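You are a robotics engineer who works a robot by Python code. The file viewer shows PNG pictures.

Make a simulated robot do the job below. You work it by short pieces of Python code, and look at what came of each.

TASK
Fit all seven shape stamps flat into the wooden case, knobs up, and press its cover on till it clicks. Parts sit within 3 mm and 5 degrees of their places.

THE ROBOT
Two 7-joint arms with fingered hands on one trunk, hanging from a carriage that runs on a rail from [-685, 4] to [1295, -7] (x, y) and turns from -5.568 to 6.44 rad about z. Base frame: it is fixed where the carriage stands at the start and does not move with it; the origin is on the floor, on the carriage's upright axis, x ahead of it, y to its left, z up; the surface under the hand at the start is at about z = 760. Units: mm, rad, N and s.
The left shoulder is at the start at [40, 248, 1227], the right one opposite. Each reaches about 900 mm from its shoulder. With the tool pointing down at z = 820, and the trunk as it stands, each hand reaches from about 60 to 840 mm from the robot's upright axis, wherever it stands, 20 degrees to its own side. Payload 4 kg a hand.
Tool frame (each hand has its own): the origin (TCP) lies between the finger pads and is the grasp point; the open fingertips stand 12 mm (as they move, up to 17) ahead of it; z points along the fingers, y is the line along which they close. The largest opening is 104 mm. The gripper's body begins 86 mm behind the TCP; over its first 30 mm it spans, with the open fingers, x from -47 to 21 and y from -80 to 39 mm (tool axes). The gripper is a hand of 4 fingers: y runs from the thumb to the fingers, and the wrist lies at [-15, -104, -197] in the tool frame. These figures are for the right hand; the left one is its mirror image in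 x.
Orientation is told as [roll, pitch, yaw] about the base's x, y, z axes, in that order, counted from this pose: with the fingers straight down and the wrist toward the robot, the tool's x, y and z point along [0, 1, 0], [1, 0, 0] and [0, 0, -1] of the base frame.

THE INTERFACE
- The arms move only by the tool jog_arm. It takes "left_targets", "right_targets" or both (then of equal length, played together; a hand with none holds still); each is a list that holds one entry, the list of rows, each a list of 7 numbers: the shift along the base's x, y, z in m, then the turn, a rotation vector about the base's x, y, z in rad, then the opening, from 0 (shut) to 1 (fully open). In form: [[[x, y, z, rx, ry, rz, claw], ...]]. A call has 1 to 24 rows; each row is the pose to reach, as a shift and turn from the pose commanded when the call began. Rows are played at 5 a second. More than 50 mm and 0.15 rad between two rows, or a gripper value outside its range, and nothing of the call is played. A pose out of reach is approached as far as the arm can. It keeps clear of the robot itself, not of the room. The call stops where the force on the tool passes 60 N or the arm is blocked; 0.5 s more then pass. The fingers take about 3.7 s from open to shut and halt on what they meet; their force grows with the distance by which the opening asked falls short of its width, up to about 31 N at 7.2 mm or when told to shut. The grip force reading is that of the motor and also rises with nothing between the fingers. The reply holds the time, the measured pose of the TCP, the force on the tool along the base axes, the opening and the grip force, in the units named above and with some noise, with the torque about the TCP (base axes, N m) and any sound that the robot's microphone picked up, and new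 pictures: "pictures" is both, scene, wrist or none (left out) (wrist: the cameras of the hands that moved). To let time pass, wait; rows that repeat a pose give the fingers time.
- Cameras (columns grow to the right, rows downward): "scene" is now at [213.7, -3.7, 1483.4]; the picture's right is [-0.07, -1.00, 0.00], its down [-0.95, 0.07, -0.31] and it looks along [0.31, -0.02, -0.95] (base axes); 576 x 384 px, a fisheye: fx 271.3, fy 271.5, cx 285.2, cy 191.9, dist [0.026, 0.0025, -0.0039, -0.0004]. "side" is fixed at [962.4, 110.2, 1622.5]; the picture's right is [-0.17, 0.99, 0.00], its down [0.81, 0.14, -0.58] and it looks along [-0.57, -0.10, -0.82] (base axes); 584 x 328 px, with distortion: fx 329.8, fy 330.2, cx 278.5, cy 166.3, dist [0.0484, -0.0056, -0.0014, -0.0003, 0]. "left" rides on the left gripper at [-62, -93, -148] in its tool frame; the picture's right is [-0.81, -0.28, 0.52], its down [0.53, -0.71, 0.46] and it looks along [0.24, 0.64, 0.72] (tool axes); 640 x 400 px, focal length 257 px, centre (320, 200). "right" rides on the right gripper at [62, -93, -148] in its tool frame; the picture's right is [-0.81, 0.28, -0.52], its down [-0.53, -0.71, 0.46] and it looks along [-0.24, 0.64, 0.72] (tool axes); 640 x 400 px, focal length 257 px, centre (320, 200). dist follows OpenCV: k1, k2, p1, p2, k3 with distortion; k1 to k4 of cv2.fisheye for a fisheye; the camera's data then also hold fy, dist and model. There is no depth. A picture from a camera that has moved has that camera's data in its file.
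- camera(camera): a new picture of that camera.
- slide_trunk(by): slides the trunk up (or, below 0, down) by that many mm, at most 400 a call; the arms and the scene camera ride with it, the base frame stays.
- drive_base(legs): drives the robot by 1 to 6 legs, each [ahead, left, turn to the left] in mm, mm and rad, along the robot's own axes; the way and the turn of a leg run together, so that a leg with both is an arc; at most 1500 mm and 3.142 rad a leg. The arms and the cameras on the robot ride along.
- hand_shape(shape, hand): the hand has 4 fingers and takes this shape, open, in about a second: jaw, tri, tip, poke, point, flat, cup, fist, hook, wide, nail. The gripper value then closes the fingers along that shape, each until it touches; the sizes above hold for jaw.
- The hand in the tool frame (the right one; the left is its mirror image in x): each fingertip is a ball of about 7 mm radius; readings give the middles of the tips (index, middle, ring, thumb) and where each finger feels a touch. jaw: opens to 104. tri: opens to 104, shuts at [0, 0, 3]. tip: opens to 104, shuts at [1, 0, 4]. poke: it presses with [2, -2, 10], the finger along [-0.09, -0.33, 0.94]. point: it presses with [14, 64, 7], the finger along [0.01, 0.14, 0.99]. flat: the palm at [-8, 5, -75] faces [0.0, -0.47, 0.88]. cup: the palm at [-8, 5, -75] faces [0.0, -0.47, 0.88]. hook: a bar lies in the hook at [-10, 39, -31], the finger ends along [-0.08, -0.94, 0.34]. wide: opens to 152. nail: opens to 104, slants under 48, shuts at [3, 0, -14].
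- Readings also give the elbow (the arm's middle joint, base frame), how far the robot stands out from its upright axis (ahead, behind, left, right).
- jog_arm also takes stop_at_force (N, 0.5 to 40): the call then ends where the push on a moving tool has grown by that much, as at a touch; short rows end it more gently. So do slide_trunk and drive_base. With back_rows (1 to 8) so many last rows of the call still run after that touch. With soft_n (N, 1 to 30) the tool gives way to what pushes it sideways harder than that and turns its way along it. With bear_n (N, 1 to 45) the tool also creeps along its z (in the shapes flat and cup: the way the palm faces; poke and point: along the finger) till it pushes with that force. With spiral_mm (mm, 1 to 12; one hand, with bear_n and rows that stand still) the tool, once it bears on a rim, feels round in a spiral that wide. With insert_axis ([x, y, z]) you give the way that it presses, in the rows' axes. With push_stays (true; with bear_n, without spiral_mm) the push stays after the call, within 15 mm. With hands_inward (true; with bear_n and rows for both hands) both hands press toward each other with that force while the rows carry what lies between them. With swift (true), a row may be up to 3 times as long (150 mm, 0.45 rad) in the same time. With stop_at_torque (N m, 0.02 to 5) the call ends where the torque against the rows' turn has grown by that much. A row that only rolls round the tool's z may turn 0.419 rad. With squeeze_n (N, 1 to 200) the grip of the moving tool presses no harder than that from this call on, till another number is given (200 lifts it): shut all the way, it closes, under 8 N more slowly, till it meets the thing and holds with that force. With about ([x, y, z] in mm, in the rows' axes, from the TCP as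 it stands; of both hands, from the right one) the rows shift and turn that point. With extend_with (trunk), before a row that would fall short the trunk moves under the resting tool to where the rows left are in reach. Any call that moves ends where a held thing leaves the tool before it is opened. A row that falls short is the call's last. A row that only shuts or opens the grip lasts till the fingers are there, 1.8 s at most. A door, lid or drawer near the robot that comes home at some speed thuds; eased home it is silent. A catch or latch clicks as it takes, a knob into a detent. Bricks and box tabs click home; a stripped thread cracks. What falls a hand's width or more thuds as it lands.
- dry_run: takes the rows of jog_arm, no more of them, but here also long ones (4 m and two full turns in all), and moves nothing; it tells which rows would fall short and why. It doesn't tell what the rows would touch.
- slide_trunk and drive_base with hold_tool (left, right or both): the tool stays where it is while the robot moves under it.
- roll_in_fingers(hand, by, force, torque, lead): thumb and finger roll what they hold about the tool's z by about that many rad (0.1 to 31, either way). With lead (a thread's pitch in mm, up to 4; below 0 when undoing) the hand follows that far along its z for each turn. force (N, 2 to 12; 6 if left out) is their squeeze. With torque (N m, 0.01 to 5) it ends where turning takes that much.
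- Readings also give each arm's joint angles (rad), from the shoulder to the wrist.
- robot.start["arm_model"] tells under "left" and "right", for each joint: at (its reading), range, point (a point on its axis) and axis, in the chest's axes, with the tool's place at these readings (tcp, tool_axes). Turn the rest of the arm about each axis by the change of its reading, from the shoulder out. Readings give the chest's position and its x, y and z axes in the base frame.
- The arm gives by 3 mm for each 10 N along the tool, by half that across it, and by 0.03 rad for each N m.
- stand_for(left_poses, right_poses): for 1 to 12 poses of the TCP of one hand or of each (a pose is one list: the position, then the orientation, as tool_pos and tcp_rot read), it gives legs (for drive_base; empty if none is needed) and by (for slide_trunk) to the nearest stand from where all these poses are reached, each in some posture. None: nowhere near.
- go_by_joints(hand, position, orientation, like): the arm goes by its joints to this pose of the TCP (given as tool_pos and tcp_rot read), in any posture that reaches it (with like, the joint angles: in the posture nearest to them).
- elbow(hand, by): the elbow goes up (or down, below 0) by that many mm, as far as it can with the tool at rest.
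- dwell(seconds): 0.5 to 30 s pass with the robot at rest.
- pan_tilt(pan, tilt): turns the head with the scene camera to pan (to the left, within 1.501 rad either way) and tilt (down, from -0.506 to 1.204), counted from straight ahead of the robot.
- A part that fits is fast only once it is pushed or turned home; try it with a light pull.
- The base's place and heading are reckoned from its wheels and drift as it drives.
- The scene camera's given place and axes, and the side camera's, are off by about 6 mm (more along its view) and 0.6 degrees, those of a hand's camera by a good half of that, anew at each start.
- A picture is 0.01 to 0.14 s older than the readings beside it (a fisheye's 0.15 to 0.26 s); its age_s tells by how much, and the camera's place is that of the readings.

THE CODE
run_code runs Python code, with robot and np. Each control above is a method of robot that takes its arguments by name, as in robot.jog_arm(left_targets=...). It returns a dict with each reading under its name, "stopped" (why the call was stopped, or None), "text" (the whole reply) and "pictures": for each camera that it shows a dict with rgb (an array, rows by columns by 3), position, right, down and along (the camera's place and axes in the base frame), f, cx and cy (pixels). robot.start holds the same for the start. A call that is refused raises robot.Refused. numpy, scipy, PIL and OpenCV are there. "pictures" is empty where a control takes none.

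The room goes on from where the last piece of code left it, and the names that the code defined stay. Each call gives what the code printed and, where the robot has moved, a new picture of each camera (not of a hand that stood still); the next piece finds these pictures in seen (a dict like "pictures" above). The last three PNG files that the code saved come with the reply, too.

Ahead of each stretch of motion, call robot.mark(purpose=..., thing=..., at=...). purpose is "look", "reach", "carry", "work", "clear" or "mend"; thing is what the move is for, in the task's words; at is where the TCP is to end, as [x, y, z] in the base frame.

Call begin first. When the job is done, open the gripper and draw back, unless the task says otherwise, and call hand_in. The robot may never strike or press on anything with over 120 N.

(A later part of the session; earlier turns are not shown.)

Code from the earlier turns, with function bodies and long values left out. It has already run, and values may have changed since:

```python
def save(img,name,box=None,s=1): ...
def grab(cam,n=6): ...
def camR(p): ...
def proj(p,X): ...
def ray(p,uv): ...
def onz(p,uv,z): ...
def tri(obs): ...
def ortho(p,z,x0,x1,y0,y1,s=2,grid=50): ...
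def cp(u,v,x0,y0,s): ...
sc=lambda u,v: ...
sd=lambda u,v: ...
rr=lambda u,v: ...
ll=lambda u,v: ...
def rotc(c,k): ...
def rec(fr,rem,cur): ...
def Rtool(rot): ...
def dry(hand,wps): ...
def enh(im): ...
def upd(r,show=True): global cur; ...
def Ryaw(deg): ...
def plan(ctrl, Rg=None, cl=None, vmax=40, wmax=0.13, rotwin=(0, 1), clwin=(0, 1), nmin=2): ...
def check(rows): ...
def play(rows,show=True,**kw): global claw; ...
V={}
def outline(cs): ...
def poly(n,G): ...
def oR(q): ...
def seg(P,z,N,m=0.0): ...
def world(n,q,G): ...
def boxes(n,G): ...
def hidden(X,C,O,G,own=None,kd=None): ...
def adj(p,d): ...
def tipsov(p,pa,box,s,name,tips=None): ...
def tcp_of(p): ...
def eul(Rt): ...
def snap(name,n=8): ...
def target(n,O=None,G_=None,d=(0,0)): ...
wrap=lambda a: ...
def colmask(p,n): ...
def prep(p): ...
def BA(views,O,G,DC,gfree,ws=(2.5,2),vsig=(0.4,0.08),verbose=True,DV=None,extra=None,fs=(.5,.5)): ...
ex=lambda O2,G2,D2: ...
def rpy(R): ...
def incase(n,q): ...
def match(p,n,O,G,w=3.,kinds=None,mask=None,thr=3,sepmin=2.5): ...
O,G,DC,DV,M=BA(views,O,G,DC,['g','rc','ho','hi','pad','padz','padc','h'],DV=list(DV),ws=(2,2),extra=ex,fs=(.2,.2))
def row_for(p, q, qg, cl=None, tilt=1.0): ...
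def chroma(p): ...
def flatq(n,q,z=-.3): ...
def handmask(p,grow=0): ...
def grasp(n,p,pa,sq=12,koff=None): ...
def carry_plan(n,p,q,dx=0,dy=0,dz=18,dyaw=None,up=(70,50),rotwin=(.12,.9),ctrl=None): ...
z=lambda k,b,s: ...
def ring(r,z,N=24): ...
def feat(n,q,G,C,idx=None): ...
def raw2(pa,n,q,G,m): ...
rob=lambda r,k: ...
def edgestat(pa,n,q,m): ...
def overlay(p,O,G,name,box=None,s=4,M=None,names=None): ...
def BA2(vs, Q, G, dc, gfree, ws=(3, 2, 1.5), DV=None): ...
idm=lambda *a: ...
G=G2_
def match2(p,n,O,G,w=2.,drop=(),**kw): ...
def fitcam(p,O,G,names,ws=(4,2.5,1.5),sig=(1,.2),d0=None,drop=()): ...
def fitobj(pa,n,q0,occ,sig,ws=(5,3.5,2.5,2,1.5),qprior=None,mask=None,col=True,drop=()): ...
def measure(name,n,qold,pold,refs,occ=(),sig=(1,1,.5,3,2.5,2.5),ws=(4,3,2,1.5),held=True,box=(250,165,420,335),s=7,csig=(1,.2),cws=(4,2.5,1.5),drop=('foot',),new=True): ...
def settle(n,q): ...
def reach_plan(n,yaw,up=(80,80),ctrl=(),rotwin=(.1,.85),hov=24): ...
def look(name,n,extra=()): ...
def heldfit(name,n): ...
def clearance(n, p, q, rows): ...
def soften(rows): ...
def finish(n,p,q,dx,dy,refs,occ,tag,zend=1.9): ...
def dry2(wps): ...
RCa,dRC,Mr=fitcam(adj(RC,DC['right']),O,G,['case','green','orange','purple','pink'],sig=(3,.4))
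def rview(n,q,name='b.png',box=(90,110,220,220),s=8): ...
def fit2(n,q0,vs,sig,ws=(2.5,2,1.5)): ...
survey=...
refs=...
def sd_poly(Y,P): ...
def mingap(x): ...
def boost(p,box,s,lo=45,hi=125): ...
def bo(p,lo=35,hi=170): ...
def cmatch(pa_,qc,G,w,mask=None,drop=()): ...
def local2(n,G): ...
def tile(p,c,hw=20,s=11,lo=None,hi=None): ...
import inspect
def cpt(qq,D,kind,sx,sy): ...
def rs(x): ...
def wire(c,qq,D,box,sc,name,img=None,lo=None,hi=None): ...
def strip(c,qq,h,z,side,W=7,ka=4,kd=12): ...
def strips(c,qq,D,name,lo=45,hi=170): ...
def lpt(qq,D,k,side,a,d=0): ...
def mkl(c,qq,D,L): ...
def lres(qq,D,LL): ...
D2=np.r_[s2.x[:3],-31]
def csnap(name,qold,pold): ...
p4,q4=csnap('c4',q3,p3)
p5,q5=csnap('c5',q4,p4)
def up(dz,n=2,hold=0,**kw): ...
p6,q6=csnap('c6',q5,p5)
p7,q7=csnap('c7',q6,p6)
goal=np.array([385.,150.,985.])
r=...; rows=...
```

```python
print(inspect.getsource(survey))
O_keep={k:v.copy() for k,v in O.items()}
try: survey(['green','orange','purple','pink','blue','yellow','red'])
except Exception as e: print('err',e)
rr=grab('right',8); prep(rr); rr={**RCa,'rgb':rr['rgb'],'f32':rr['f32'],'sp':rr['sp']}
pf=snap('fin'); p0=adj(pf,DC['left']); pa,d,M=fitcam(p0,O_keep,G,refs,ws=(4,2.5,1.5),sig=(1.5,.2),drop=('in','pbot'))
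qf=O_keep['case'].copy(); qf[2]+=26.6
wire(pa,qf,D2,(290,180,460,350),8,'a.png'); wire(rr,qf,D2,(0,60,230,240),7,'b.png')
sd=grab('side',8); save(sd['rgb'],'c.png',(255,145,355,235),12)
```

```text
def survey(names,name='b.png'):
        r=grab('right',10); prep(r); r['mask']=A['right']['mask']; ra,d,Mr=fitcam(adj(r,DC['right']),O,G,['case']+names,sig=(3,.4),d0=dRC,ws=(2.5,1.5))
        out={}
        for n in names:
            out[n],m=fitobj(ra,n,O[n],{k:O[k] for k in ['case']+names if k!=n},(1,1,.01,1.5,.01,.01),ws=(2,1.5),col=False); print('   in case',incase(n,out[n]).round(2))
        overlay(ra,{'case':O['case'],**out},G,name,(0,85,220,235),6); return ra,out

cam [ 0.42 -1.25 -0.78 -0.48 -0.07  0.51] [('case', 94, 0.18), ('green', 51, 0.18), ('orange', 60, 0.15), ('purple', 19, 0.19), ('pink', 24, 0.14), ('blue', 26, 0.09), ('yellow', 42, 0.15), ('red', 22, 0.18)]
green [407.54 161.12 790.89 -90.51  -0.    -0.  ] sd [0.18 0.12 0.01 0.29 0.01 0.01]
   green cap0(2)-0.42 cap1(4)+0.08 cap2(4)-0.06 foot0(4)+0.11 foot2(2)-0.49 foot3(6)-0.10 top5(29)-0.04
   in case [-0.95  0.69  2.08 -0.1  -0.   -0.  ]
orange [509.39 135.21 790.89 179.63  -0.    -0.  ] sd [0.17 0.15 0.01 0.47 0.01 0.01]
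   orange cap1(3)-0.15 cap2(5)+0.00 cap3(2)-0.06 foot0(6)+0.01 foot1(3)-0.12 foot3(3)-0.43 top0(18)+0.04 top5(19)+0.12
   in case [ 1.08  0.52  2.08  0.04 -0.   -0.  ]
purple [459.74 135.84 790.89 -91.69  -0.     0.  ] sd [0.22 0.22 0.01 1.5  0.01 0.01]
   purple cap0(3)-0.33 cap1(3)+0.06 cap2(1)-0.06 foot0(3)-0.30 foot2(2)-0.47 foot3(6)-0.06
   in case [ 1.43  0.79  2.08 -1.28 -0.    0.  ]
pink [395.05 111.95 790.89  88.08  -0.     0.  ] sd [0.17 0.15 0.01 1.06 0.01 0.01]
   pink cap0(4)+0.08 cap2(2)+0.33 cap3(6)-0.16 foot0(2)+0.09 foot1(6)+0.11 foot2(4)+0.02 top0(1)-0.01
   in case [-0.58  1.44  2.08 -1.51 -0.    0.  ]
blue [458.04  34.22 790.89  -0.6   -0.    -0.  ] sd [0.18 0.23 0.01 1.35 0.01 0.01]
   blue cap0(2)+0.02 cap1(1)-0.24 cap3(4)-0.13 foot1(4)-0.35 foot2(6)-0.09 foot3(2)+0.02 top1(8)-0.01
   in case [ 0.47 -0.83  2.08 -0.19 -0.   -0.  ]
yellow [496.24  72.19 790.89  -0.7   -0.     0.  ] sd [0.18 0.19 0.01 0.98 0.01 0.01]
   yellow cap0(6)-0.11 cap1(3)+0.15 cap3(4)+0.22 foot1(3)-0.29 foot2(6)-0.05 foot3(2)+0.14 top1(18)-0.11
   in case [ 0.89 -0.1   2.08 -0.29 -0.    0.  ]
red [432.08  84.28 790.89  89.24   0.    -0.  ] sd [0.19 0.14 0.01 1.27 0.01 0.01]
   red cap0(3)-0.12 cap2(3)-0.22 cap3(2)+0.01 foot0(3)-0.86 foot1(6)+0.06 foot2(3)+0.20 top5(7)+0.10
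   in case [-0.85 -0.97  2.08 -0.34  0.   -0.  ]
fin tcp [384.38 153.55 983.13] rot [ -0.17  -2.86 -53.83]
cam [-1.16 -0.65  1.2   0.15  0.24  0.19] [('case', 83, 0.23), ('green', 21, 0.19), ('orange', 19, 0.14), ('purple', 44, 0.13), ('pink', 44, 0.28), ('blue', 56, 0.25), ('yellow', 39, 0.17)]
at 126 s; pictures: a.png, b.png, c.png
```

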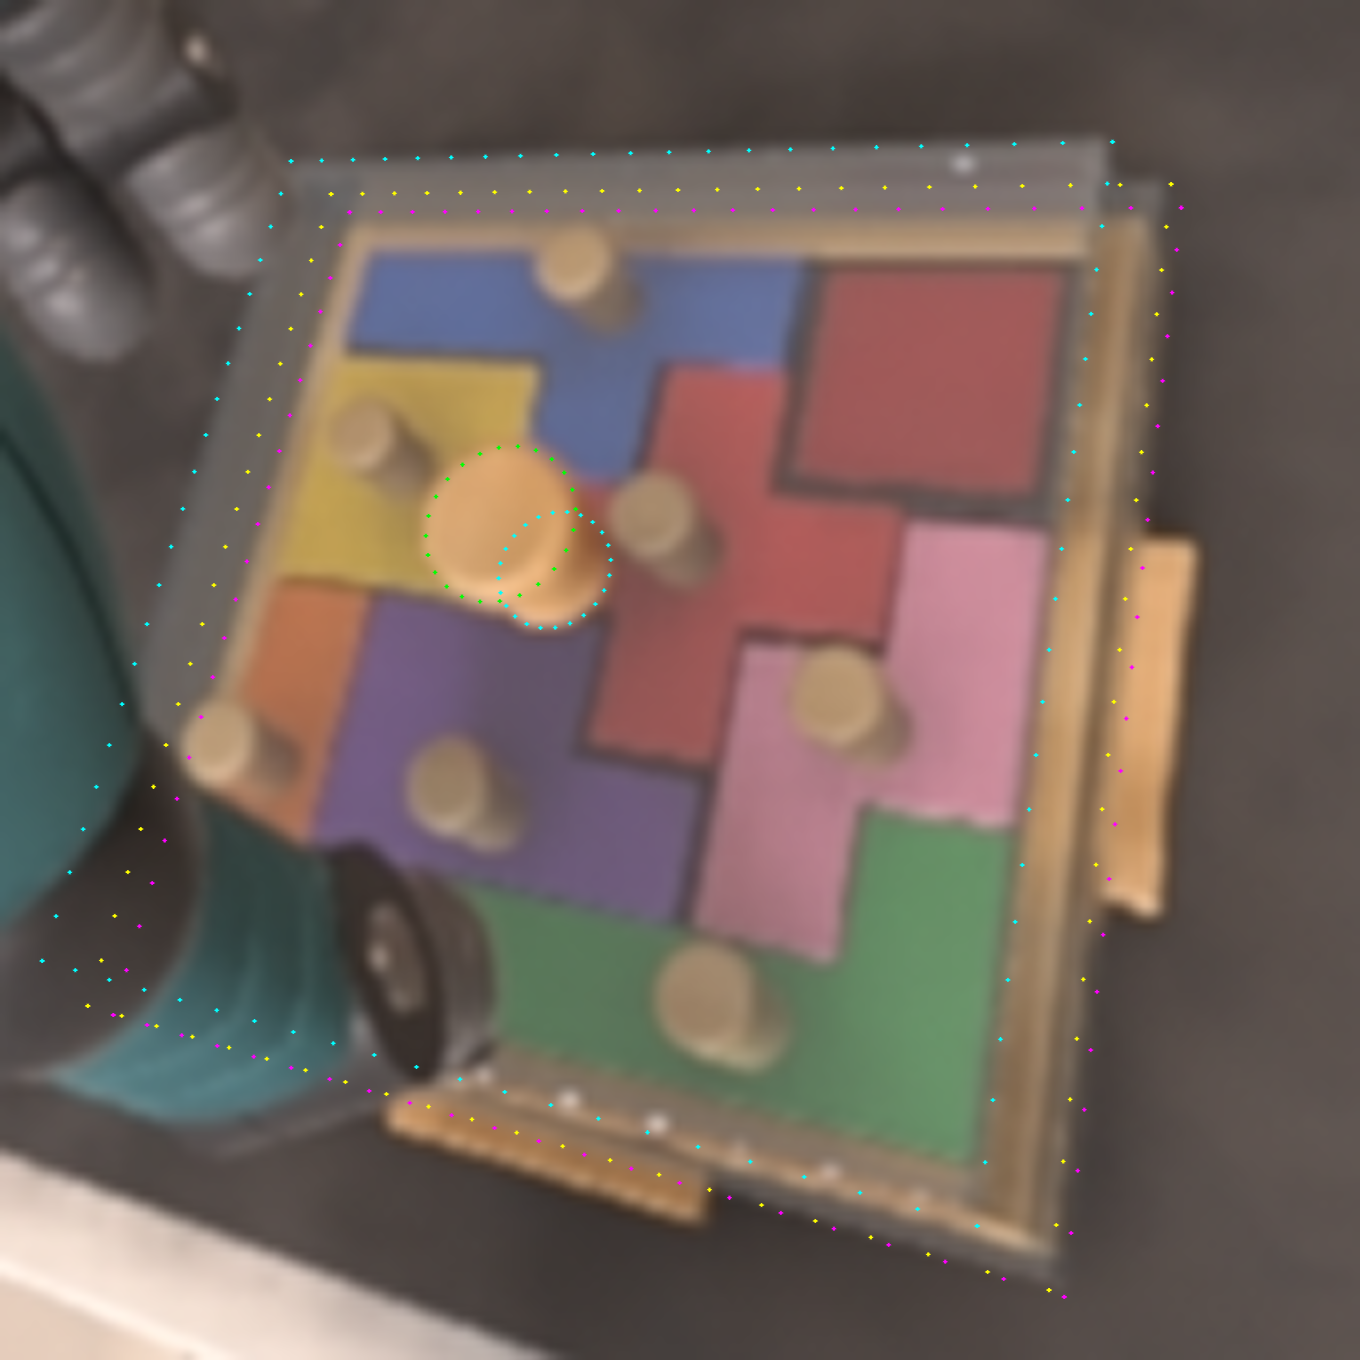

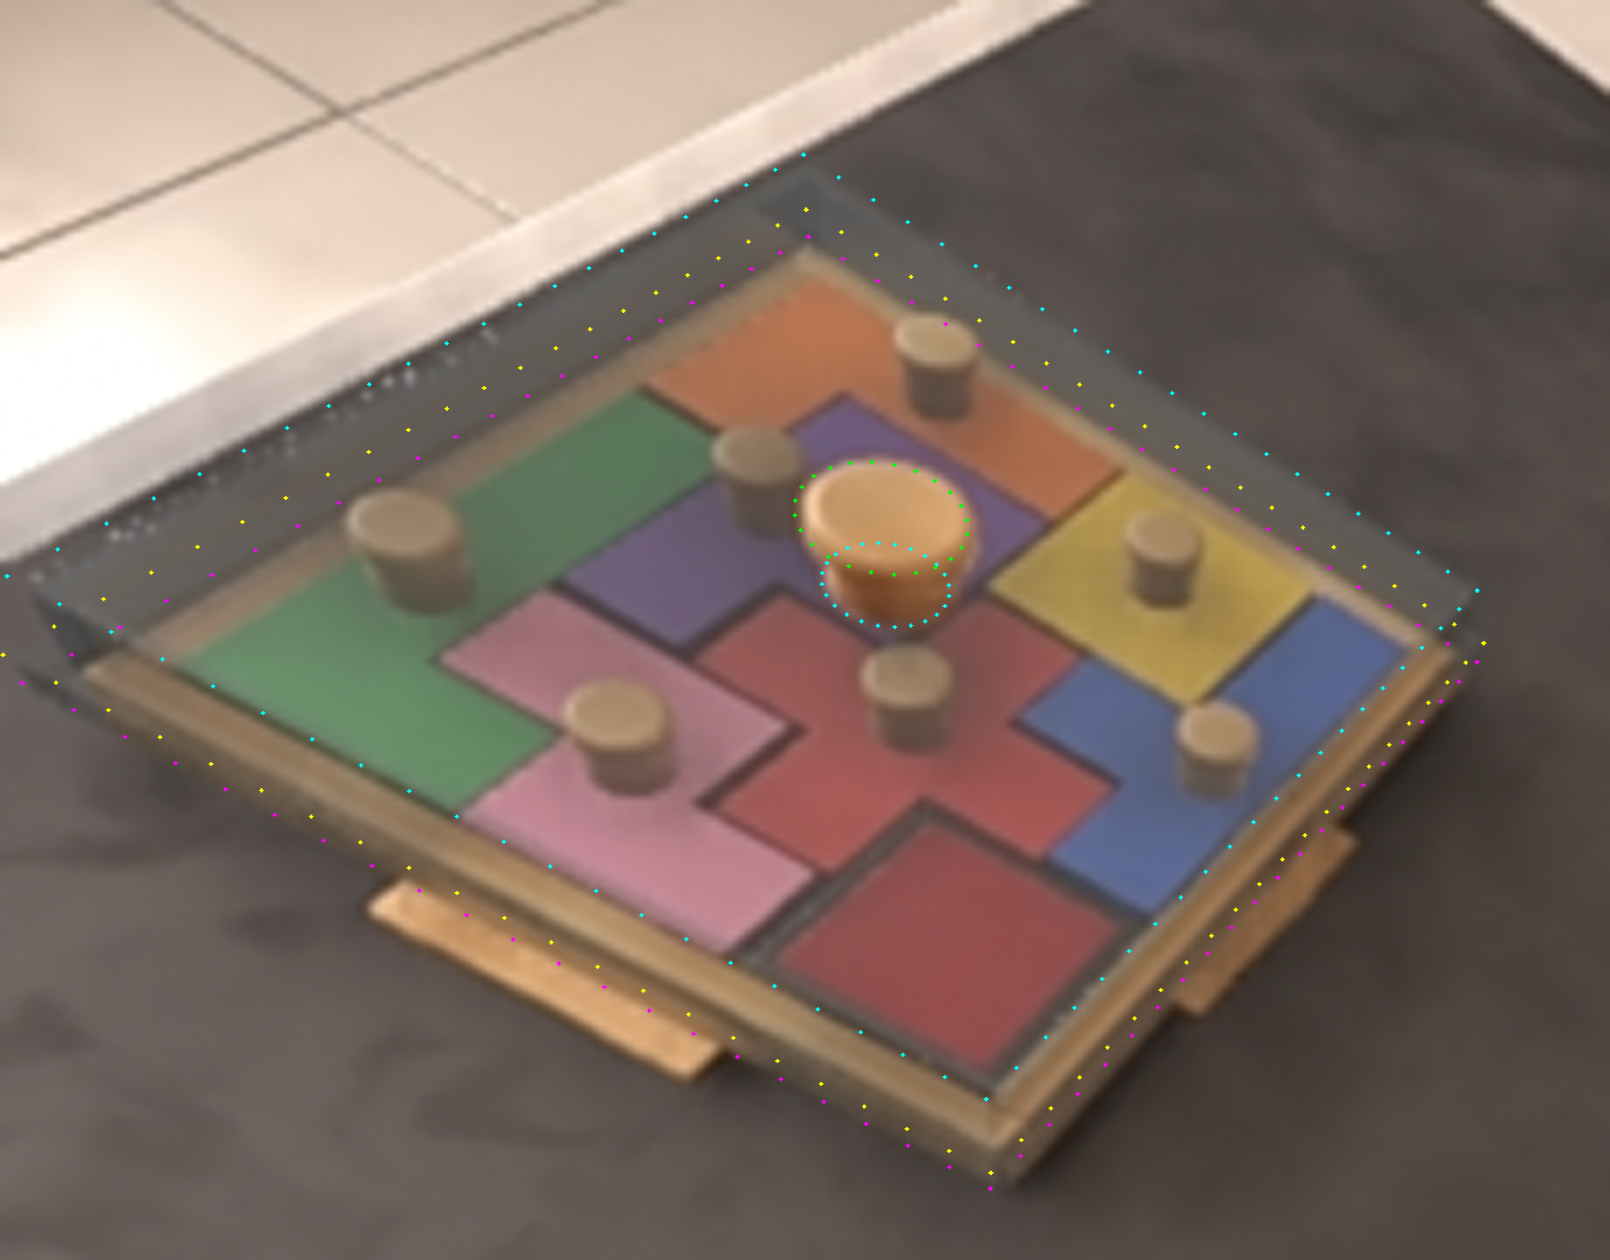

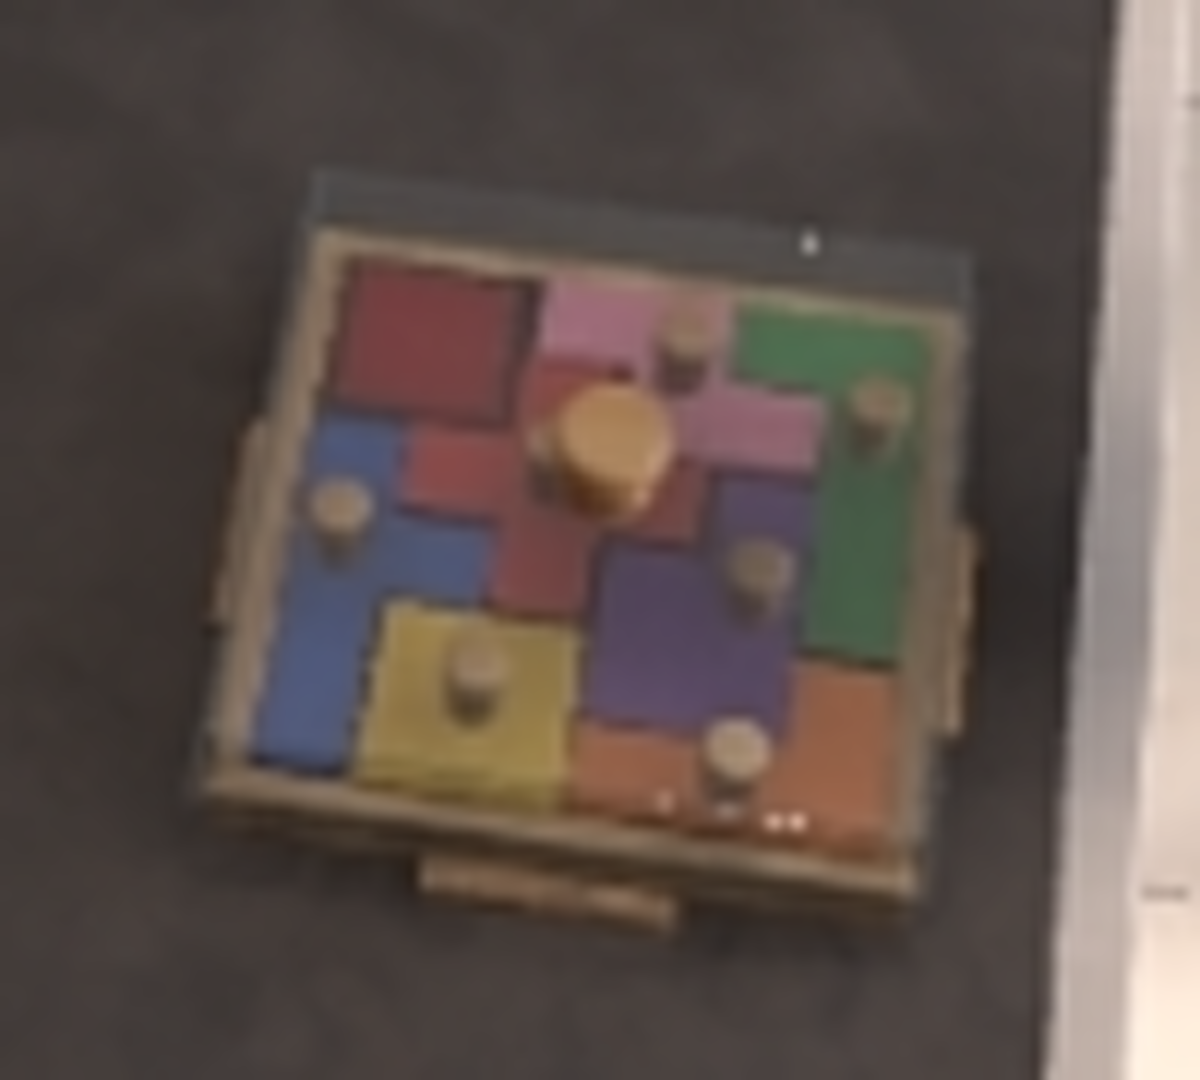

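Request:
hand_in()

```text
Handed in.
```

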